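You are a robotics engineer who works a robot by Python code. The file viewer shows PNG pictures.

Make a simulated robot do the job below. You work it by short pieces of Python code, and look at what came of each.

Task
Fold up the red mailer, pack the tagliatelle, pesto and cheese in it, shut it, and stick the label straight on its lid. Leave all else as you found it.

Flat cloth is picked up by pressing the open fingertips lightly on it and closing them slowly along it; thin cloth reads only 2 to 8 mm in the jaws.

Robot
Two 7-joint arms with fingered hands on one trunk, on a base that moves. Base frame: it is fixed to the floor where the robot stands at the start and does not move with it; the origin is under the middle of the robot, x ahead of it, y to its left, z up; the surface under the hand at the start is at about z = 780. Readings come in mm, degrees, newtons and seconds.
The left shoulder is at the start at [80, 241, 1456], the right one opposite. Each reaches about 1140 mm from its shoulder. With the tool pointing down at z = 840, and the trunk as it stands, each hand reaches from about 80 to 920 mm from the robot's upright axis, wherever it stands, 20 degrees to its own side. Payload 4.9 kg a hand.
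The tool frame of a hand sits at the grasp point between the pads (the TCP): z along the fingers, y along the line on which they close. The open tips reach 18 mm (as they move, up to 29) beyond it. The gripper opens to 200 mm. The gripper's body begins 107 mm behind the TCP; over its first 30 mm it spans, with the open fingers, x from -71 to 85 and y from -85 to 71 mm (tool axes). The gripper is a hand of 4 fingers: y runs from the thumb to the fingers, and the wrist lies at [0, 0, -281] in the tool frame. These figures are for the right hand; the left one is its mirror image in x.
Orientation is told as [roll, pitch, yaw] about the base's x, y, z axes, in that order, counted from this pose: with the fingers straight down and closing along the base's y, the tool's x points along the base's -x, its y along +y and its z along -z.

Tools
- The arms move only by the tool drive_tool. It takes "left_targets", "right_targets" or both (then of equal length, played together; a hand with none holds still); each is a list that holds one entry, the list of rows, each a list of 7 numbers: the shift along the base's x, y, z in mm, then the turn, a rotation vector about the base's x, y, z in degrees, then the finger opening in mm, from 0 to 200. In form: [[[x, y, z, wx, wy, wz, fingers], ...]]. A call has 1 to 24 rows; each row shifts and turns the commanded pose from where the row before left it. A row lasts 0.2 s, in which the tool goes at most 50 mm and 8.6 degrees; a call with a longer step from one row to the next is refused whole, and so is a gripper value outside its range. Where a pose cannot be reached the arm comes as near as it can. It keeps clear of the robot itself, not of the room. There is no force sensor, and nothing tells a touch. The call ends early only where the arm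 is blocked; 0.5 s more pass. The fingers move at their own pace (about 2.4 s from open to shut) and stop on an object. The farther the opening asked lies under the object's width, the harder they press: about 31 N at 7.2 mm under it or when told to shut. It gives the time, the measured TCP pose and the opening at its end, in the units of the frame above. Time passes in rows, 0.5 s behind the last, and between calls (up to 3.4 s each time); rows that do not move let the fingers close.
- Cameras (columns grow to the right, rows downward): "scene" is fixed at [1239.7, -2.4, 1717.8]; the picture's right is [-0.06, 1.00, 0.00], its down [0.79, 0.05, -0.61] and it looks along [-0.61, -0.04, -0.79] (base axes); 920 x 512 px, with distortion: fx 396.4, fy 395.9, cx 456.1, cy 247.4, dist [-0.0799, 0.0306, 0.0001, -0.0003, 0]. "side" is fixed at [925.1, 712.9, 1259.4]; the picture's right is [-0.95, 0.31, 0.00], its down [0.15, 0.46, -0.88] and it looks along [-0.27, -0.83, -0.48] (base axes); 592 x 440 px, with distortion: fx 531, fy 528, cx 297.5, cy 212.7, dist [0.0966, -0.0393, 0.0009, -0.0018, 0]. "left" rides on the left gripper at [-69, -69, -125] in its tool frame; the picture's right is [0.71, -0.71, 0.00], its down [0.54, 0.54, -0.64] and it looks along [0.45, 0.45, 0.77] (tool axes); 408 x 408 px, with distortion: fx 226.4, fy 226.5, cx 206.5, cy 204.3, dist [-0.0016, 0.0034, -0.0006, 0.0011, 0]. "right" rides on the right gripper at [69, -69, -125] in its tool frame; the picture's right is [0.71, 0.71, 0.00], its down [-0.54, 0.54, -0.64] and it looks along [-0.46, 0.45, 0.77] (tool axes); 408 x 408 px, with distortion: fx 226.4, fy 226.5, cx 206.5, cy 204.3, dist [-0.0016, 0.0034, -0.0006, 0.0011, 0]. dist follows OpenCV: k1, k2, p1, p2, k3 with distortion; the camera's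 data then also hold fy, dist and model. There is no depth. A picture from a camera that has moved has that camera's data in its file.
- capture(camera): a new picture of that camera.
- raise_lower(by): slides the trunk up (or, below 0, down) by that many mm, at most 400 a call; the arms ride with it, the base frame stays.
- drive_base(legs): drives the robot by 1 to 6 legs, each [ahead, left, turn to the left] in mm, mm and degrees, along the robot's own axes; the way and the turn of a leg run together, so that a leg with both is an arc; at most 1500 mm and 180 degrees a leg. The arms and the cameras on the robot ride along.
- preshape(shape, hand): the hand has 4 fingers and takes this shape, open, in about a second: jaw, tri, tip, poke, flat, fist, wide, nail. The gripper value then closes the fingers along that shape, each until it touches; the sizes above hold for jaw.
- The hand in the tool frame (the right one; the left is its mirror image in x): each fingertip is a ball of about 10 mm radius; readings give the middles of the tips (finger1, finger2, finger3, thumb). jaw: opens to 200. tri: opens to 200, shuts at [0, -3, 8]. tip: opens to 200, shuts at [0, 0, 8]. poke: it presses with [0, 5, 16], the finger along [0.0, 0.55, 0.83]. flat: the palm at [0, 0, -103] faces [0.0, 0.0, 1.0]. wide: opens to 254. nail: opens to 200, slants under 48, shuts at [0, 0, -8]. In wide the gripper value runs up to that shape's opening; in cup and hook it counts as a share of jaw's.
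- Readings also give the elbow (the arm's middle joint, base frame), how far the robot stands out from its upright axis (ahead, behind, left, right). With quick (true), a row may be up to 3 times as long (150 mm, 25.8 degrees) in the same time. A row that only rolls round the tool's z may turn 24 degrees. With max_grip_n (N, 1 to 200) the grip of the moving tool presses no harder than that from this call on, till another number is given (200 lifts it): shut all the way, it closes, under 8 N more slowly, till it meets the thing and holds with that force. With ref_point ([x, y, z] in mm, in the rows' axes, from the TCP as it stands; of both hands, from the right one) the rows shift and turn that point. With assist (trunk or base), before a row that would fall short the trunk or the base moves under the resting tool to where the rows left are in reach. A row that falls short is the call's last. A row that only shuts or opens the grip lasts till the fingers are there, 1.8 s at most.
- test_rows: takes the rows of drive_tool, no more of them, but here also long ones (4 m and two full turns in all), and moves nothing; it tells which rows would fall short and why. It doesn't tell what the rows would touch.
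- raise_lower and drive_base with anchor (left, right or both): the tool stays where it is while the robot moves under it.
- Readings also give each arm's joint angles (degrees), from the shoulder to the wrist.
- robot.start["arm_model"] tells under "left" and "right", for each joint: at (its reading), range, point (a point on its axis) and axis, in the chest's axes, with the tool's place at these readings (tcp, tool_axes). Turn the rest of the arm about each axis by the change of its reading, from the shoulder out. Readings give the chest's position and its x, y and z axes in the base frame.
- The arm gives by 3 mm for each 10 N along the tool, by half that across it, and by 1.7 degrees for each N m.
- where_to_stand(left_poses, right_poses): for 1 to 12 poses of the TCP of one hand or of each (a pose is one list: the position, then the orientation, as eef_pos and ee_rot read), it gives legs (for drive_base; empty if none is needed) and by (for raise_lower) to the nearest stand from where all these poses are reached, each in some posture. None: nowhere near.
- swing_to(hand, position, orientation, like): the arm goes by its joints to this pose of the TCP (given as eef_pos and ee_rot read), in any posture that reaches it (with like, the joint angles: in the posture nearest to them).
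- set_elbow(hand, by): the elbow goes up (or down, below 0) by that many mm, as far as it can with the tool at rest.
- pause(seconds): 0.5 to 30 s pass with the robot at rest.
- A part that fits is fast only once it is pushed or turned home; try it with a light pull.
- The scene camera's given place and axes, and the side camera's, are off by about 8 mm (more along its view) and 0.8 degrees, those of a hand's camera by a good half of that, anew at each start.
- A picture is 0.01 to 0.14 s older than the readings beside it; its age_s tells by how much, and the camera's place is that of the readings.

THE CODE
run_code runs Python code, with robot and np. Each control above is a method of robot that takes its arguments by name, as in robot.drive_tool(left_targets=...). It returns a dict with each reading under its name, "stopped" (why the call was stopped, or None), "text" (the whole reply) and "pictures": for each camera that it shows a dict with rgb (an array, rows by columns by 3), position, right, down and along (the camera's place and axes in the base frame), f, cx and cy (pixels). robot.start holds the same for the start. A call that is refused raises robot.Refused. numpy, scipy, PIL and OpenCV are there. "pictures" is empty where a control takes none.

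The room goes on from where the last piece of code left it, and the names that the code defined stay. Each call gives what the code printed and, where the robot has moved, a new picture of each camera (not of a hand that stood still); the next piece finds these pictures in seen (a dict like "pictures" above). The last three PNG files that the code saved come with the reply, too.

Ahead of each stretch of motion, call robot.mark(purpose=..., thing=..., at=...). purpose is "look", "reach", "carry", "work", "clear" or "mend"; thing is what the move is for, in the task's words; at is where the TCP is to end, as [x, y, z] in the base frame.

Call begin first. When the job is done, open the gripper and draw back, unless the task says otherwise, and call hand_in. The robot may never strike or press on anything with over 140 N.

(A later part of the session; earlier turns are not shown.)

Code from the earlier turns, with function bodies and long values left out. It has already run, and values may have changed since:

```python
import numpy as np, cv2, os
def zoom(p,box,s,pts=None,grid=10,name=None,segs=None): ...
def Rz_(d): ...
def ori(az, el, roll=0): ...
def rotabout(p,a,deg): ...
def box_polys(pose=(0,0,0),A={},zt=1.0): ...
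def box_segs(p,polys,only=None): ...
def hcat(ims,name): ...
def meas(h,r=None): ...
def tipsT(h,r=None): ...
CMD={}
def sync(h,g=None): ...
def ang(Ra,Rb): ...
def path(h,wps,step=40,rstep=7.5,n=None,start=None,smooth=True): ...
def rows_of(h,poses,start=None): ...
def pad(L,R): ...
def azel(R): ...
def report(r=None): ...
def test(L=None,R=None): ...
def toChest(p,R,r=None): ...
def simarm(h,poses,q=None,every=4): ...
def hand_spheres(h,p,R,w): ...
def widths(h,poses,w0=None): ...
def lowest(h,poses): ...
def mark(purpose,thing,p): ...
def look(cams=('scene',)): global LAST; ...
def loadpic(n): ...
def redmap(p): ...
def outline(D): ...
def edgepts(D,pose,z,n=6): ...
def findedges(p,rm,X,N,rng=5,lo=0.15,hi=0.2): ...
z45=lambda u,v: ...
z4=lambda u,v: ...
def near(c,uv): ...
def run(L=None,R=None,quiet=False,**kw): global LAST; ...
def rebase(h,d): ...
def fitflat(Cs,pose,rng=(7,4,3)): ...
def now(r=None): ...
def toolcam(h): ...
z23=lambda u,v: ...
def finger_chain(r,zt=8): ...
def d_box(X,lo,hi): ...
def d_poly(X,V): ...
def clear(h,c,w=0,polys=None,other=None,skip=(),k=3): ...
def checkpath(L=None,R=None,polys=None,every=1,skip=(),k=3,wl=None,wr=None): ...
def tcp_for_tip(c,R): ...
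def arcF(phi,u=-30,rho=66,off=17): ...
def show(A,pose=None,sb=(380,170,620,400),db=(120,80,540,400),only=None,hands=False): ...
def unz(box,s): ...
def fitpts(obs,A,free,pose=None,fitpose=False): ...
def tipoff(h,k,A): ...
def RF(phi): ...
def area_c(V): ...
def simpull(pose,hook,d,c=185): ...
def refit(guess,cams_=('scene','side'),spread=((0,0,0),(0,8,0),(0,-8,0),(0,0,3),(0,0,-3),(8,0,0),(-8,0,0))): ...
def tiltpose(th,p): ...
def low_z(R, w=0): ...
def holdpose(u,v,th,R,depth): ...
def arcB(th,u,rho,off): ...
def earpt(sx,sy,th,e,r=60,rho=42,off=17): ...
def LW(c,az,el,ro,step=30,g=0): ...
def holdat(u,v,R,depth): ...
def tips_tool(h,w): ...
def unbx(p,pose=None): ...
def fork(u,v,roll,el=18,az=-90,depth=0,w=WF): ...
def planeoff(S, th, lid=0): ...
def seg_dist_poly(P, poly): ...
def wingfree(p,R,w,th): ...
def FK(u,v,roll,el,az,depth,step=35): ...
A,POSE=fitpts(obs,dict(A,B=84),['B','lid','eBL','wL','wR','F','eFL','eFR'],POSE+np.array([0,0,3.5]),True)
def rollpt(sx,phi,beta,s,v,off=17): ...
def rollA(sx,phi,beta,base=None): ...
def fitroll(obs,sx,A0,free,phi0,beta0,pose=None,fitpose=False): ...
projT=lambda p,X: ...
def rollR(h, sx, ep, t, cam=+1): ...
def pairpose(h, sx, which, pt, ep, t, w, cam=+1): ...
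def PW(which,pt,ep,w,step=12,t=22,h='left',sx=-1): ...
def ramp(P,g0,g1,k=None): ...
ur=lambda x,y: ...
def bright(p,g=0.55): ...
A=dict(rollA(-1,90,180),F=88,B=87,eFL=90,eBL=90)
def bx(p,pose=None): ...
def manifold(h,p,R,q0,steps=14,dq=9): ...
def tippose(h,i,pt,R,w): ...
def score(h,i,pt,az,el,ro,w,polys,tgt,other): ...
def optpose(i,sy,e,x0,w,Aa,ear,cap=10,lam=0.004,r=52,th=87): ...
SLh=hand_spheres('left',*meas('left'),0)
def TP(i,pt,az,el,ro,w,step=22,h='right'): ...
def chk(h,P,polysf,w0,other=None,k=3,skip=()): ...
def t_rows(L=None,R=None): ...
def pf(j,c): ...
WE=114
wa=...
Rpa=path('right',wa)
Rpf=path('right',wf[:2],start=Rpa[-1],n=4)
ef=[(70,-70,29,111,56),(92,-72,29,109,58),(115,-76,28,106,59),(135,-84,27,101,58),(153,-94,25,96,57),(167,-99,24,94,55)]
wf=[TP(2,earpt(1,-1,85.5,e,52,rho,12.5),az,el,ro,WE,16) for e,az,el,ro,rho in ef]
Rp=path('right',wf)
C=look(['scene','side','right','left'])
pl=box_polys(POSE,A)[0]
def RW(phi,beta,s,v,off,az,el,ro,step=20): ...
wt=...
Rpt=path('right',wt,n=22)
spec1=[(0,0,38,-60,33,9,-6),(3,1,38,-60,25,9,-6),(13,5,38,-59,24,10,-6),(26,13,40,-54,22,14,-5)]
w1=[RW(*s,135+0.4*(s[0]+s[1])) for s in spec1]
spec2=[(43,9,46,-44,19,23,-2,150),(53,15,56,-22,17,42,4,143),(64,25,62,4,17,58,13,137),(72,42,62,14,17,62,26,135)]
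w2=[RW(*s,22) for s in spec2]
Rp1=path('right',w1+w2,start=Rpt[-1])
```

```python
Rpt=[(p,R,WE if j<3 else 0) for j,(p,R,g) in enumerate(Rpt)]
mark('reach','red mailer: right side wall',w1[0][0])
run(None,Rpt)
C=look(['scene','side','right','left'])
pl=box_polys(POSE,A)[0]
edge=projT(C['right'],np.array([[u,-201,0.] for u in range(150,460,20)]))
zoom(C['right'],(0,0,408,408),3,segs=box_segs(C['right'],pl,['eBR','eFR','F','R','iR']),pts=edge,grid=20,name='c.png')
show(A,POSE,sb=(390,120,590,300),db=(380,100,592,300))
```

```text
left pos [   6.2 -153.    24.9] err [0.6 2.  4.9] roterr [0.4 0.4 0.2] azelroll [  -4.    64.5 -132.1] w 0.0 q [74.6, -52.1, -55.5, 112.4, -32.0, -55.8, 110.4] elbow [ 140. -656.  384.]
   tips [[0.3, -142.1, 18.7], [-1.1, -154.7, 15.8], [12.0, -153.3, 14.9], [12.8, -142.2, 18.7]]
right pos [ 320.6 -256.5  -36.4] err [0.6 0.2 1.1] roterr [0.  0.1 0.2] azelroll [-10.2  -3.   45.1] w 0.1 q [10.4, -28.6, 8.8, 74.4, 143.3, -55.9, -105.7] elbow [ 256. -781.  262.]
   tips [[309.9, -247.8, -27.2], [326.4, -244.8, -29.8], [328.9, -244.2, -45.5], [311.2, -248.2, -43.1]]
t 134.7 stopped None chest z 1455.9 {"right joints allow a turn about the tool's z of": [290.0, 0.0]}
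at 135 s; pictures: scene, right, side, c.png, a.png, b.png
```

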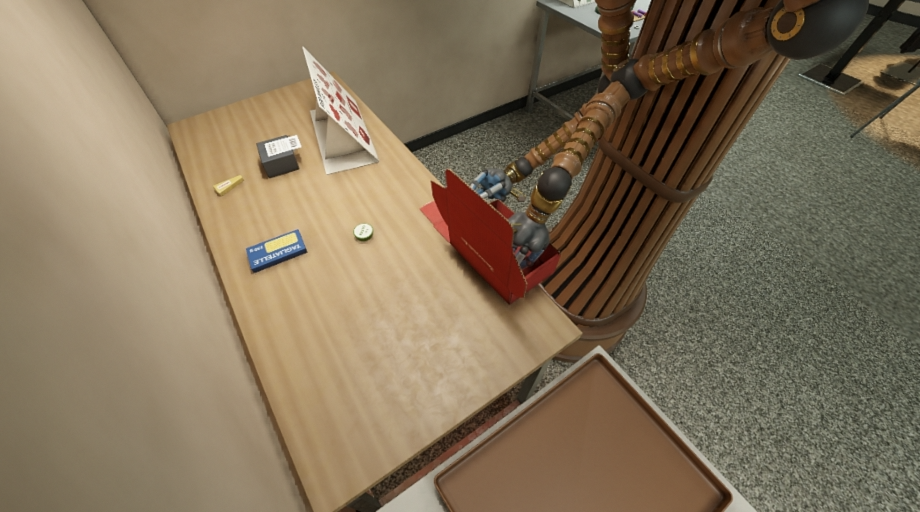

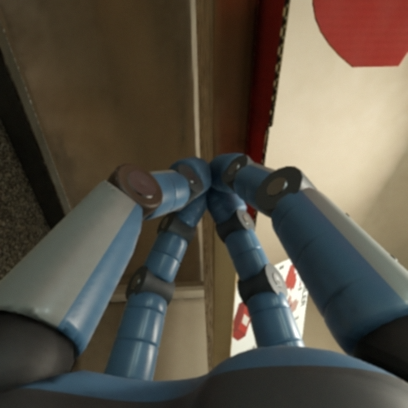

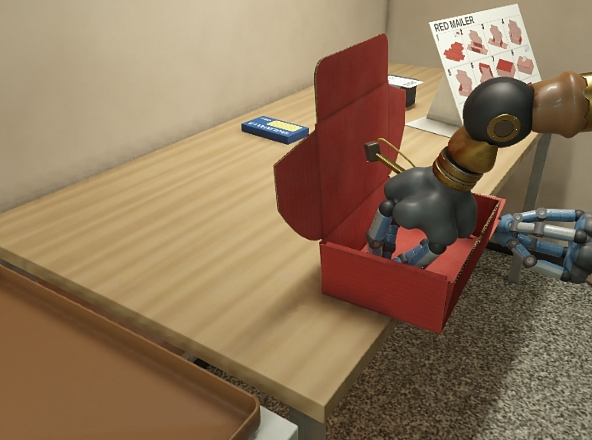

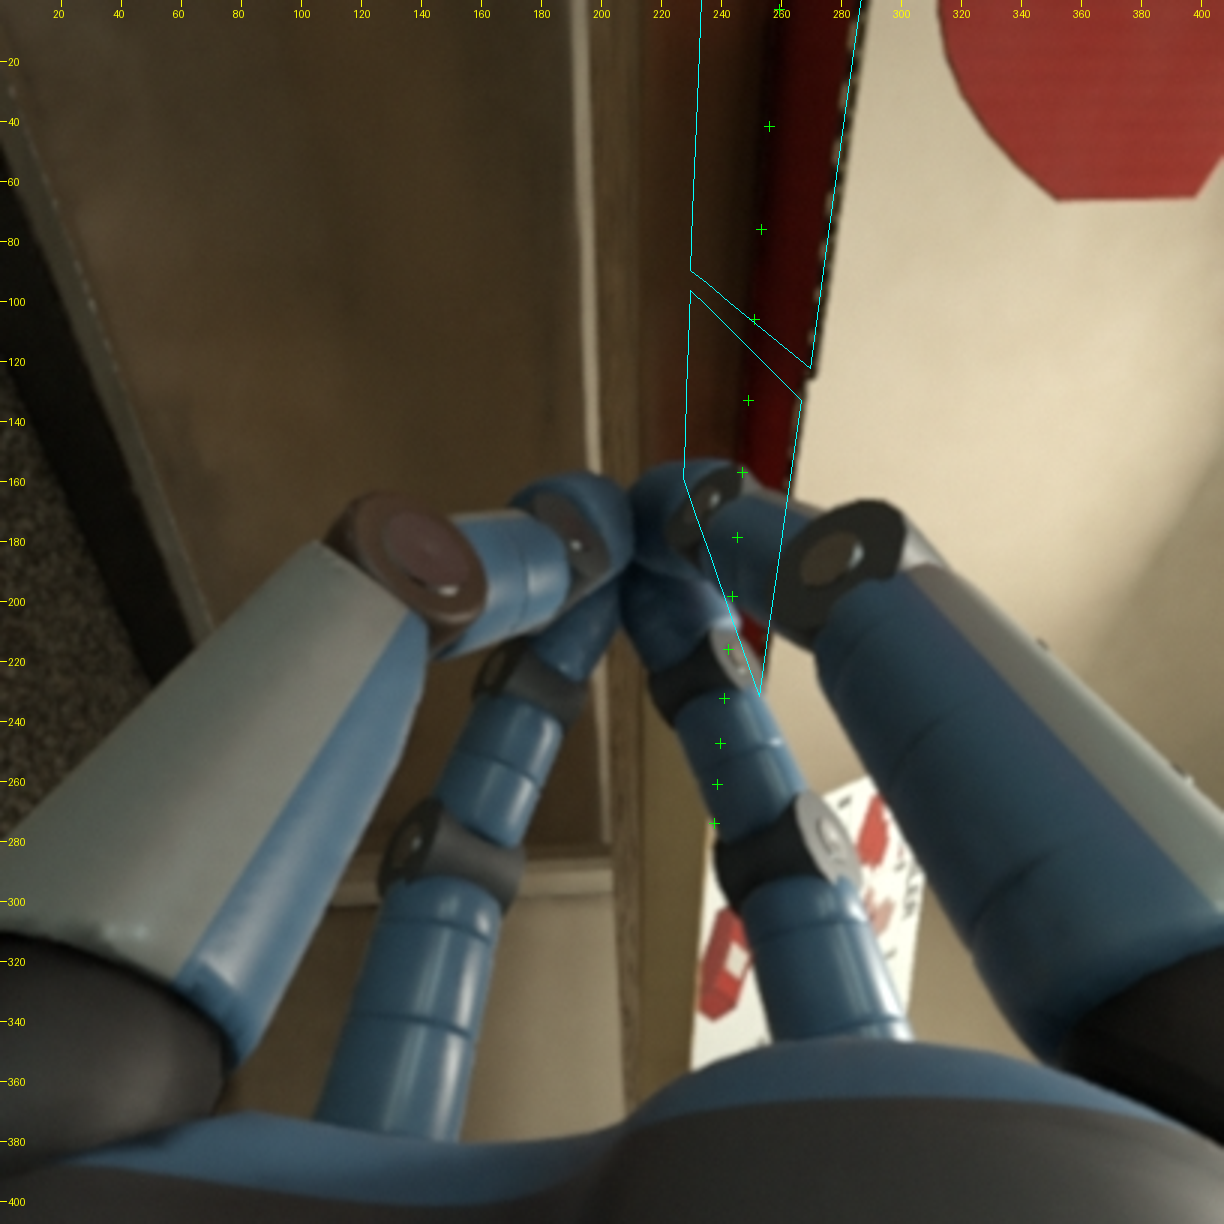

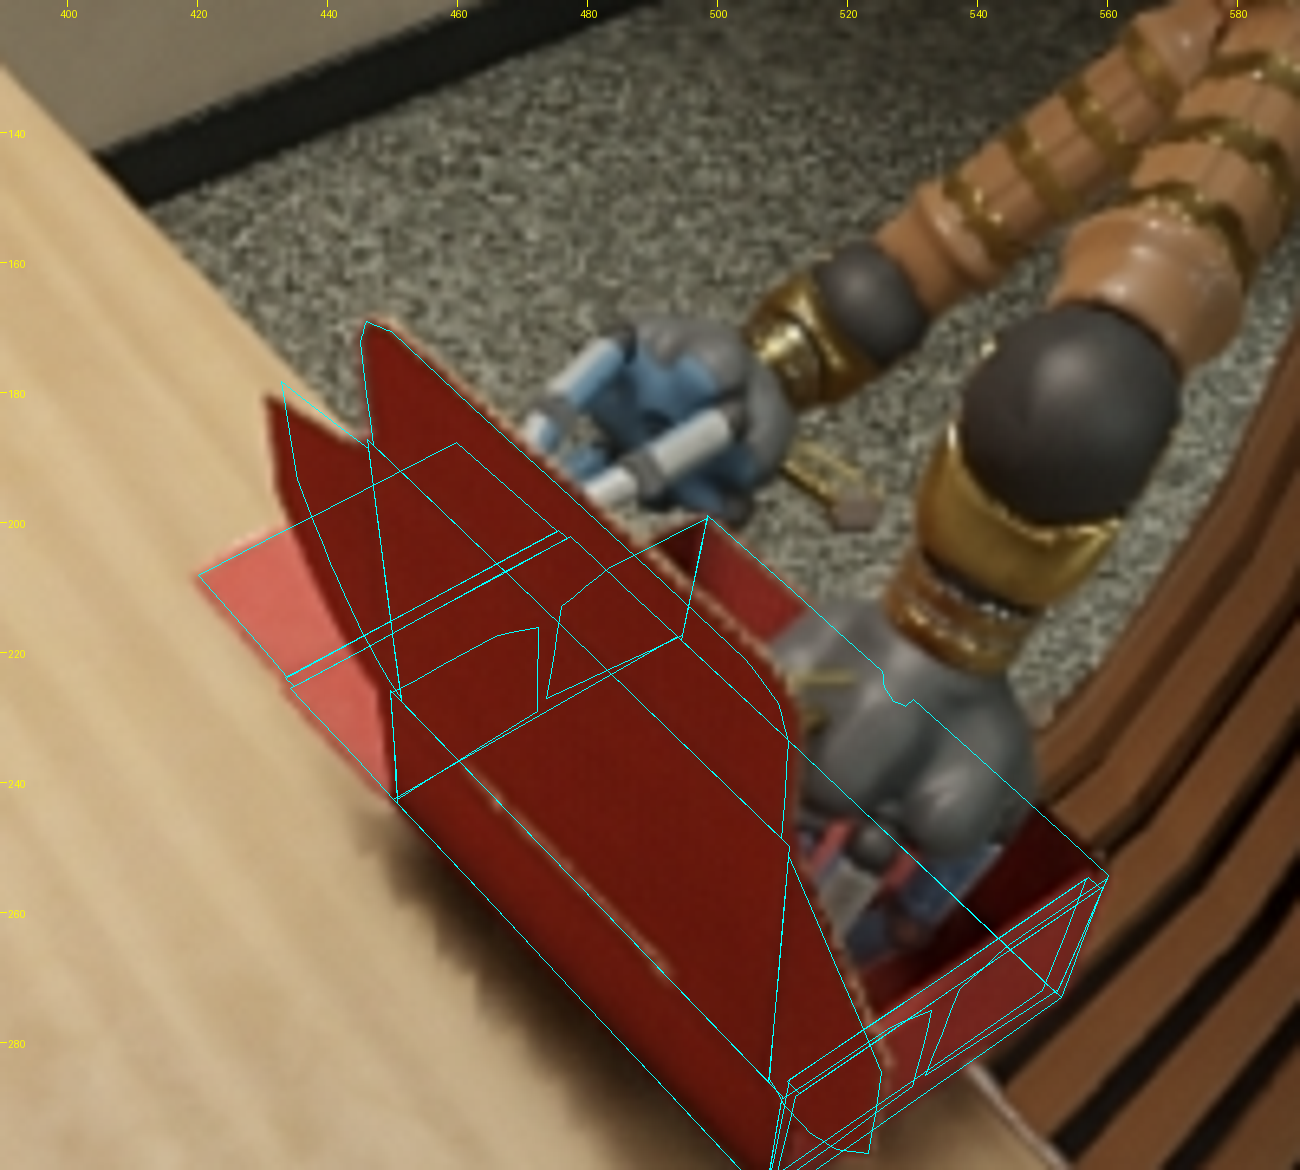

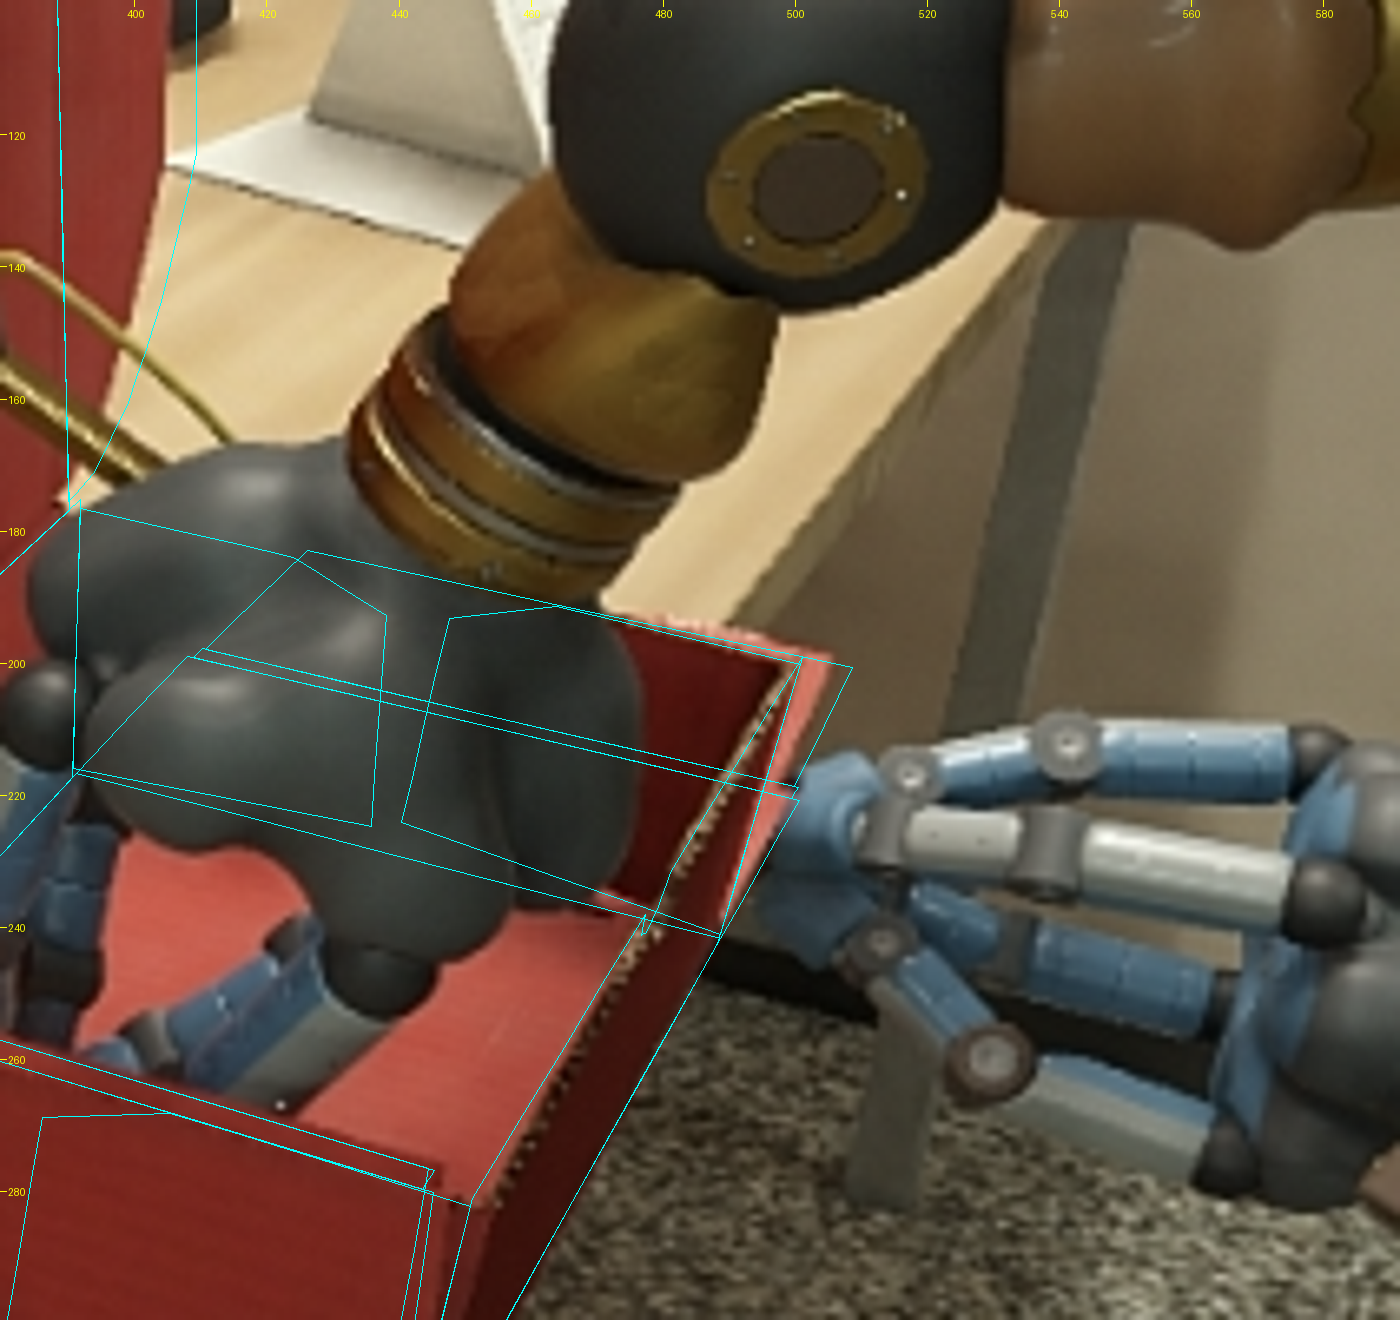

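```python
POSE=np.array([54.3,-170.3,3.0]); A['wR']=-2
spec1=[(0,0,38,-61,33,9,-8),(3,1,38,-61,24,9,-9),(13,5,38,-60.5,22,10,-9),(26,13,40,-55,21,14,-7)]
w1=[RW(*s,135+0.4*(s[0]+s[1]),16) for s in spec1]
for s,c in zip(spec1,w1): print(s[:2],c[0].round(),clear('right',c,0,box_polys(POSE,rollA(1,s[0],s[1]))[0],SLh,k=3))
Rp=path('right',w1); print(len(Rp)); t_rows(R=Rp)
p,R,_=CMD['left']; Lp=[(p+[0,0,-1.3],R,0),(p+[0,0,-2.6],R,0)]
mark('work','red mailer: right side wall',w1[-1][0])
run(Lp,Rp)
C=look(['scene','side','right','left'])
A=rollA(1,26,13)
show(A,POSE,sb=(390,120,590,300),db=(380,100,592,300),hands=True)
```

```text
(0, 0) [ 319. -226.  -33.] [('iR', 5), ('table', 6), ('bR', 16)]
(3, 1) [ 320. -226.  -17.] [('iR', -3), ('table', 4), ('bR', 12)]
(13, 5) [ 322. -226.   11.] [('iR', -7), ('table', 5), ('bR', 13)]
(26, 13) [ 316. -220.   49.] [('iR', -10), ('bR', 19), ('R', 26)]
8
8 rows: every row is in reach
left pos [   6.1 -153.2   24.6] err [0.5 1.8 7.2] roterr [0.5 0.4 0.1] azelroll [  -3.8   64.5 -132.3] w 0.0 q [74.5, -52.1, -55.4, 112.3, -31.9, -55.5, 110.5] elbow [ 140. -656.  384.]
   tips [[0.2, -142.3, 18.4], [-1.1, -154.9, 15.5], [12.0, -153.5, 14.6], [12.7, -142.4, 18.4]]
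right pos [ 316.7 -221.2   48.9] err [ 0.5 -0.7 -0.2] roterr [ 0.1  0.1 -0. ] azelroll [-14.   -7.2  29.5] w 0.1 q [10.4, -30.4, 9.1, 87.7, 136.9, -52.9, -111.0] elbow [ 252. -789.  267.]
   tips [[306.0, -214.2, 55.7], [319.7, -211.7, 56.2], [324.1, -209.7, 43.8], [310.8, -213.8, 42.9]]
t 136.8 stopped None chest z 1456.1 {"left joints allow a turn about the tool's z of": [0.0, -80.0], "right joints allow a turn about the tool's z of": [300.0, 0.0]}
at 137 s; pictures: scene, right, side, a.png, b.png, c.png
```

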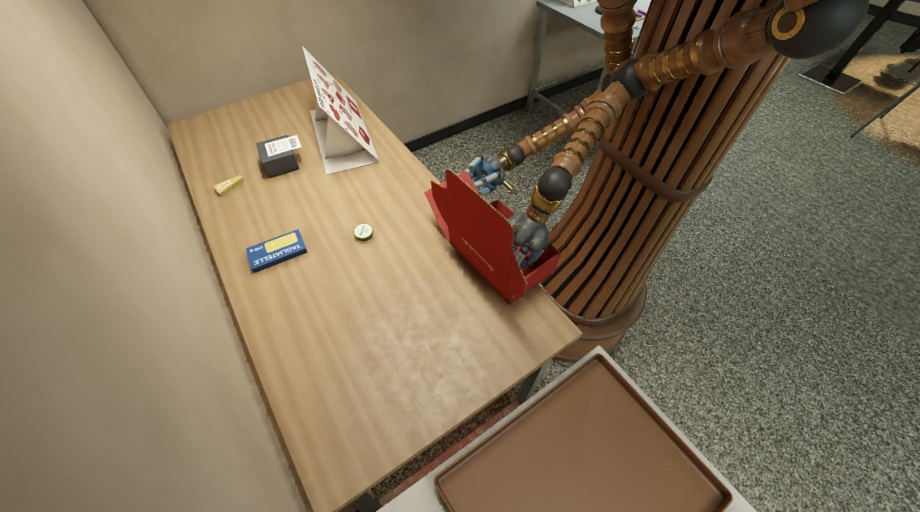

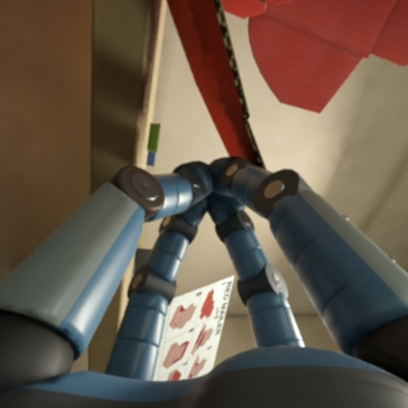

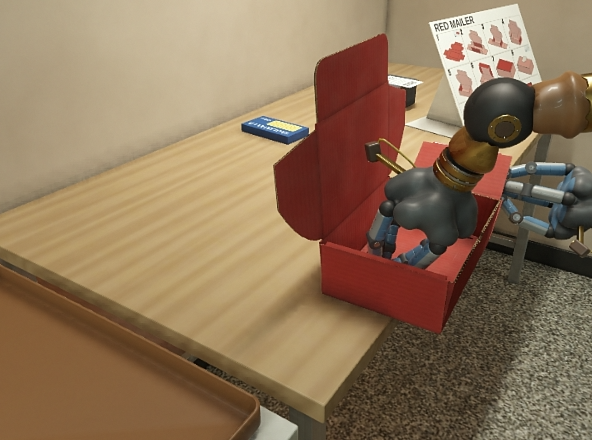

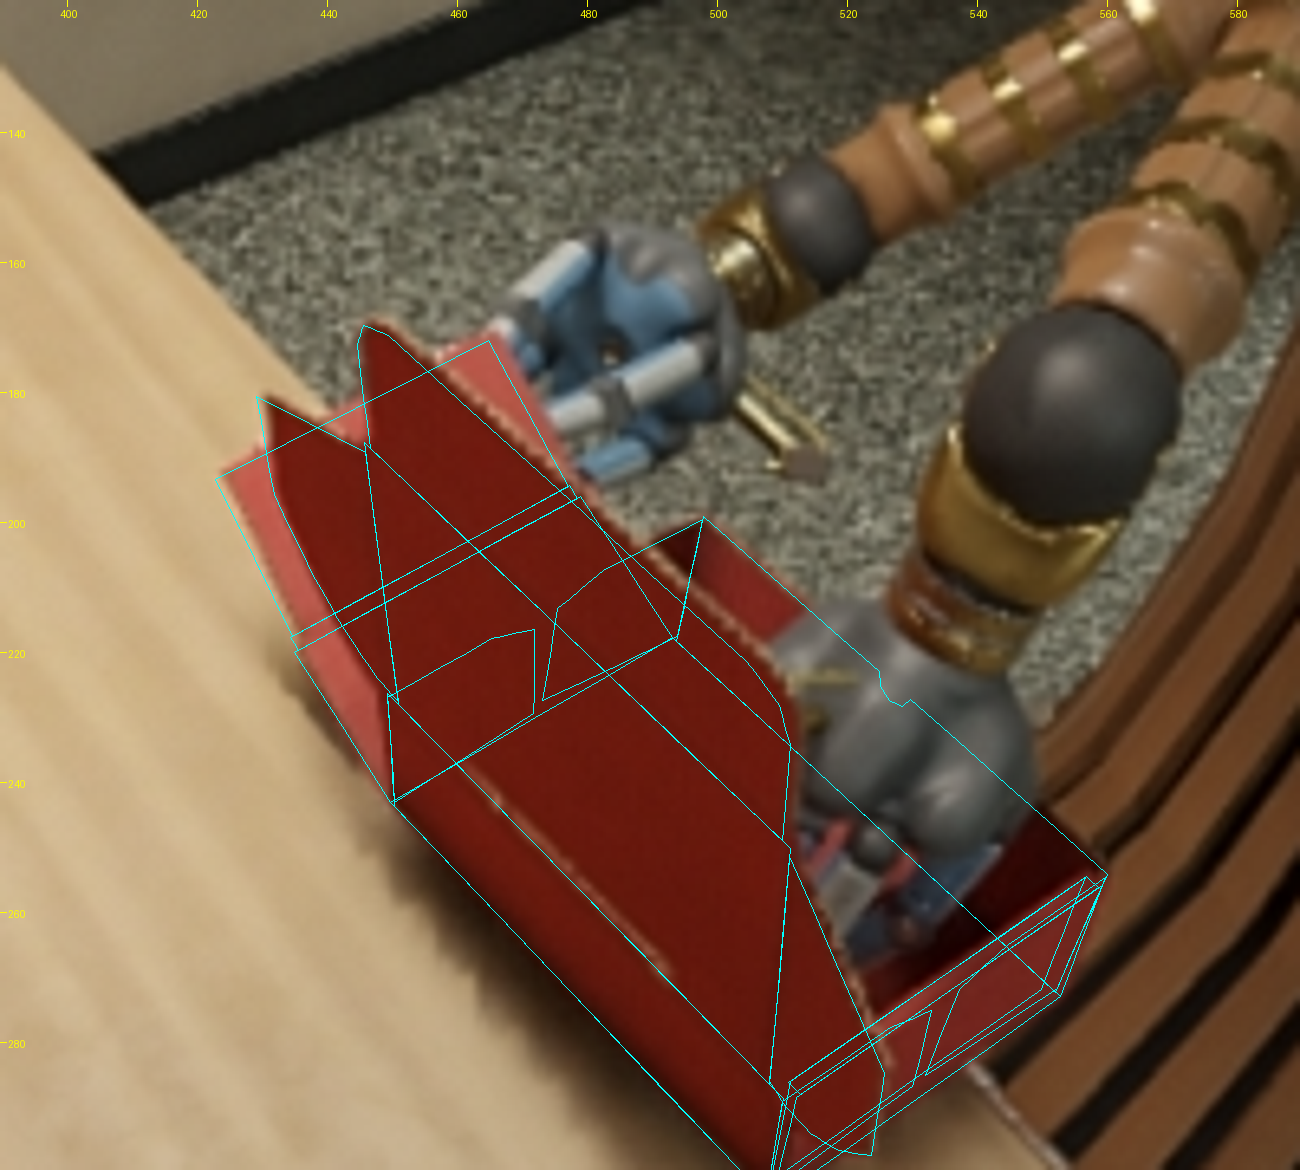

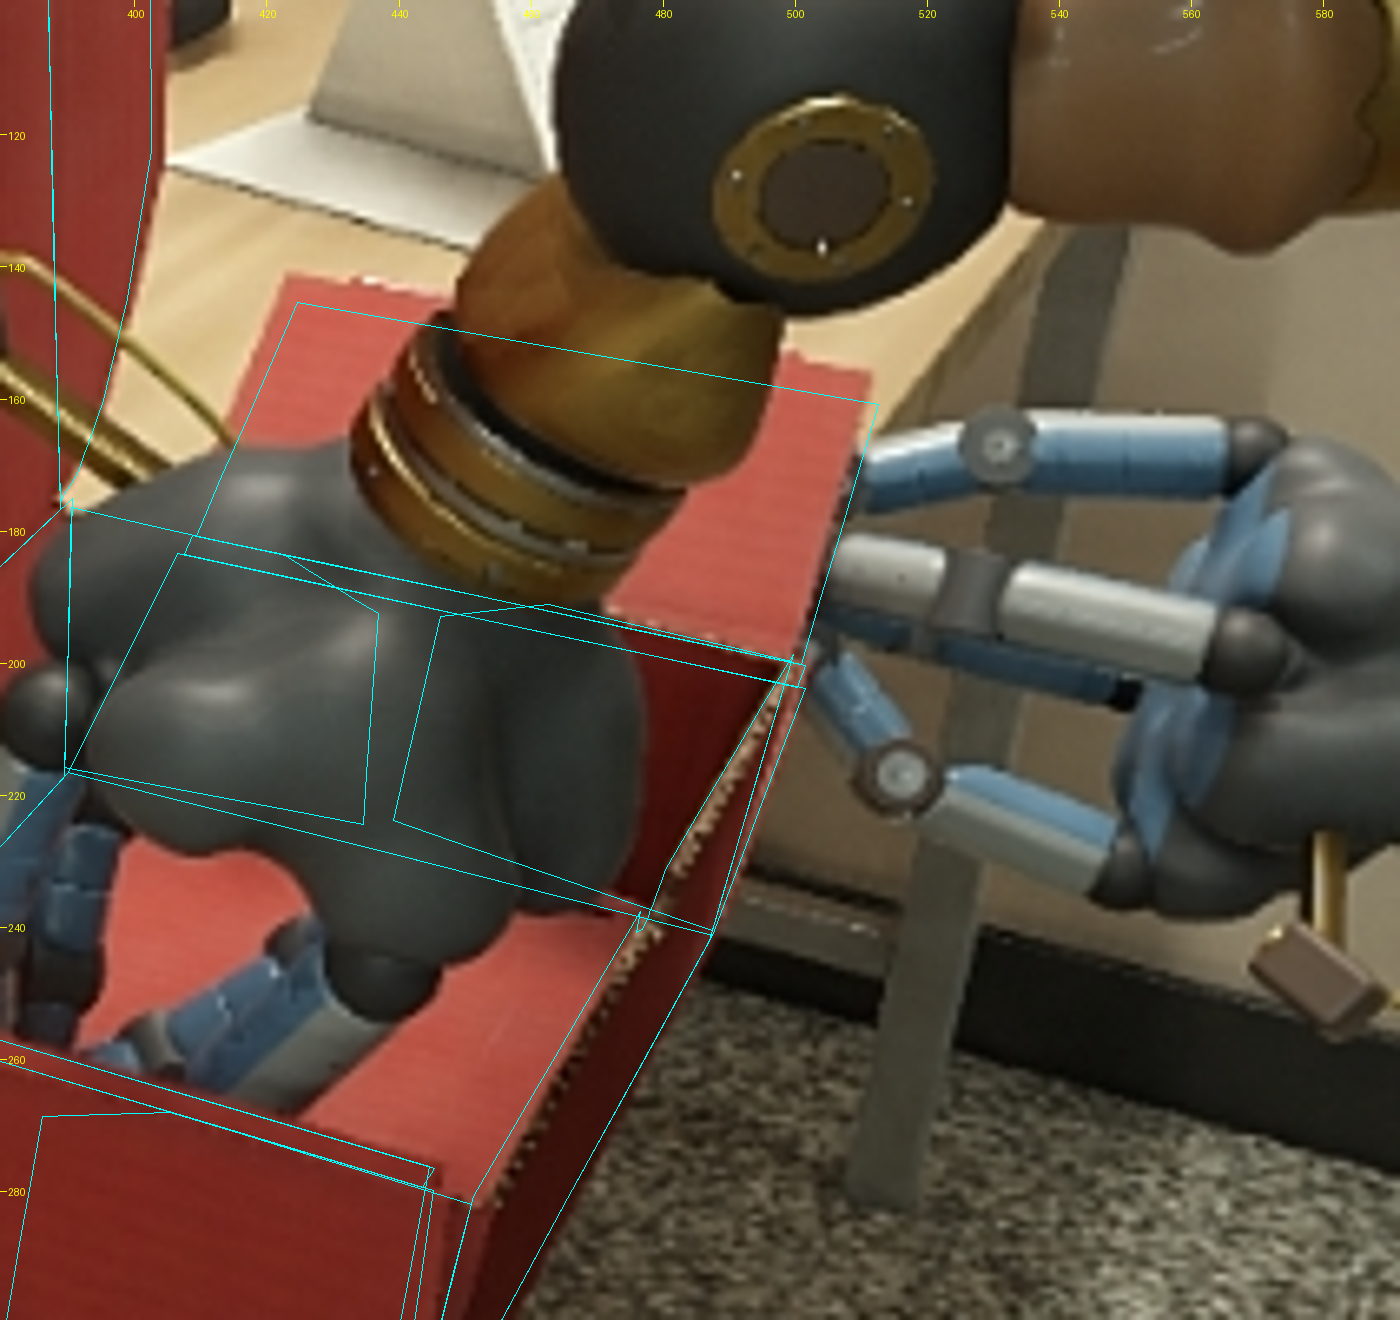

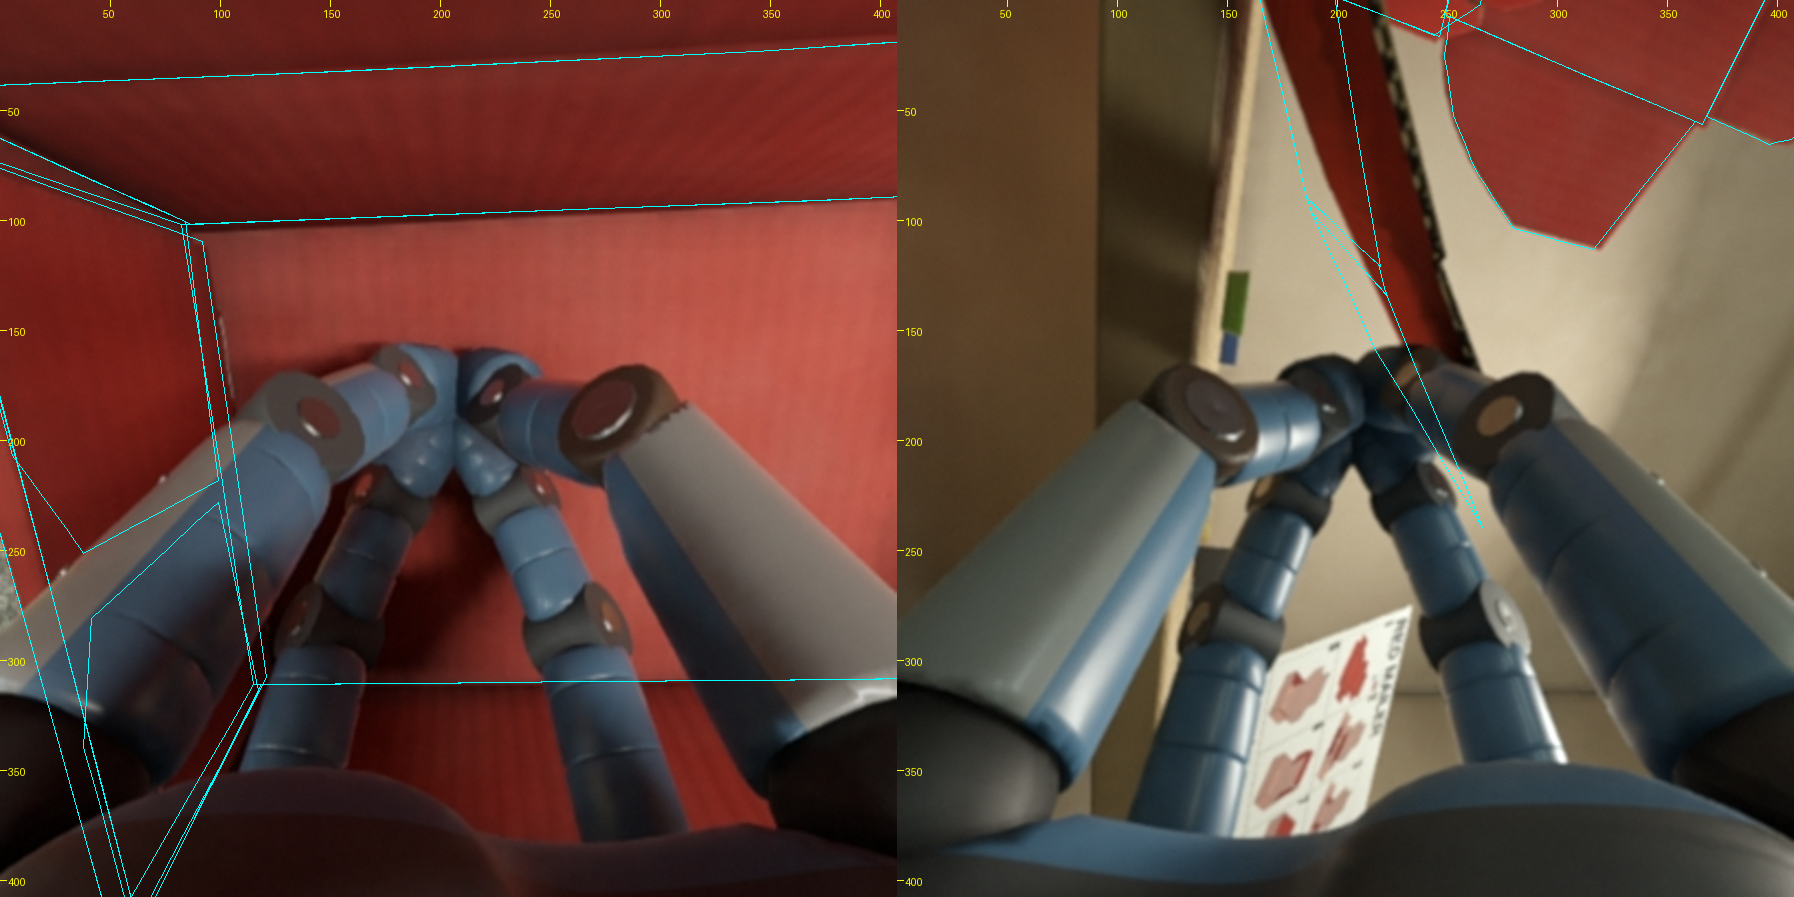

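```python
POSE=np.array([54.3,-171.0,2.7])
spec2=[(43,9,46,-45,19,23,-3,150),(53,15,56,-22,17,42,4,143),(64,25,62,4,17,58,13,137),(72,42,62,14,17,62,26,135)]
w2=[RW(*s,22) for s in spec2]
w2=[(p,Rz_(2*POSE[2])@R if False else R,g,s) for p,R,g,s in w2]
spec3=[(93,22,62,14,15,34),(94,42,62,13,15,46),(93,62,62,12,15,58)]
w3=[]
for phi,beta,s,v,off,ep in spec3:
    R=rollR('right',1,ep,22,-1); w3.append((tcp_for_tip(rollpt(1,phi,beta,s,v,off),R),R,0,16))
    print(azel(R),w3[-1][0].round(),clear('right',w3[-1][:2],0,box_polys(POSE,rollA(1,phi,beta))[0],SLh,k=5))
Rp=path('right',w2); print(len(Rp)); t_rows(R=path('right',w2+w3))
mark('work','red mailer: right side wall',w2[-1][0])
run(None,Rp)
C=look(['scene','side','right','left'])
A=rollA(1,88,9)
show(A,POSE,sb=(390,120,590,300),db=(360,60,592,280),hands=True)
```

```text
[-66.7  31.2  30.8] [ 174. -155.  158.] [('iR', 0), ('bR', 42), ('R', 49), ('eFR', 55), ('eBR', 59)]
[-62.5  41.8  23.8] [ 149. -157.  151.] [('iR', 1), ('bR', 39), ('R', 46), ('hand', 52), ('eFR', 52)]
[-55.4  51.8  14.1] [ 132. -159.  137.] [('iR', 0), ('hand', 31), ('bR', 37), ('R', 44), ('eFR', 49)]
10
15 rows: every row is in reach
left pos [   6.2 -153.1   24.6] err [0.6 1.9 7.2] roterr [0.4 0.4 0.2] azelroll [  -4.    64.5 -132.1] w 0.0 q [74.5, -52.1, -55.3, 112.4, -31.8, -55.7, 110.4] elbow [ 140. -656.  384.]
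   tips [[0.3, -142.3, 18.4], [-1.1, -154.8, 15.5], [12.1, -153.5, 14.6], [12.8, -142.3, 18.4]]
right pos [ 210.7 -152.1  156.6] err [2.4 1.8 1.7] roterr [-0.2 -0.1 -0.1] azelroll [-61.9  26.2  45.1] w 0.1 q [-54.2, -26.7, 53.8, 114.4, 77.9, -65.0, -22.2] elbow [ 449. -686.  265.]
   tips [[196.5, -152.3, 159.1], [204.7, -141.4, 156.6], [210.9, -143.3, 144.9], [204.1, -155.1, 148.0]]
t 139.3 stopped None chest z 1457.1 {"right joints allow a turn about the tool's z of": [200.0, -150.0]}
at 139 s; pictures: scene, right, side, a.png, b.png, c.png
```

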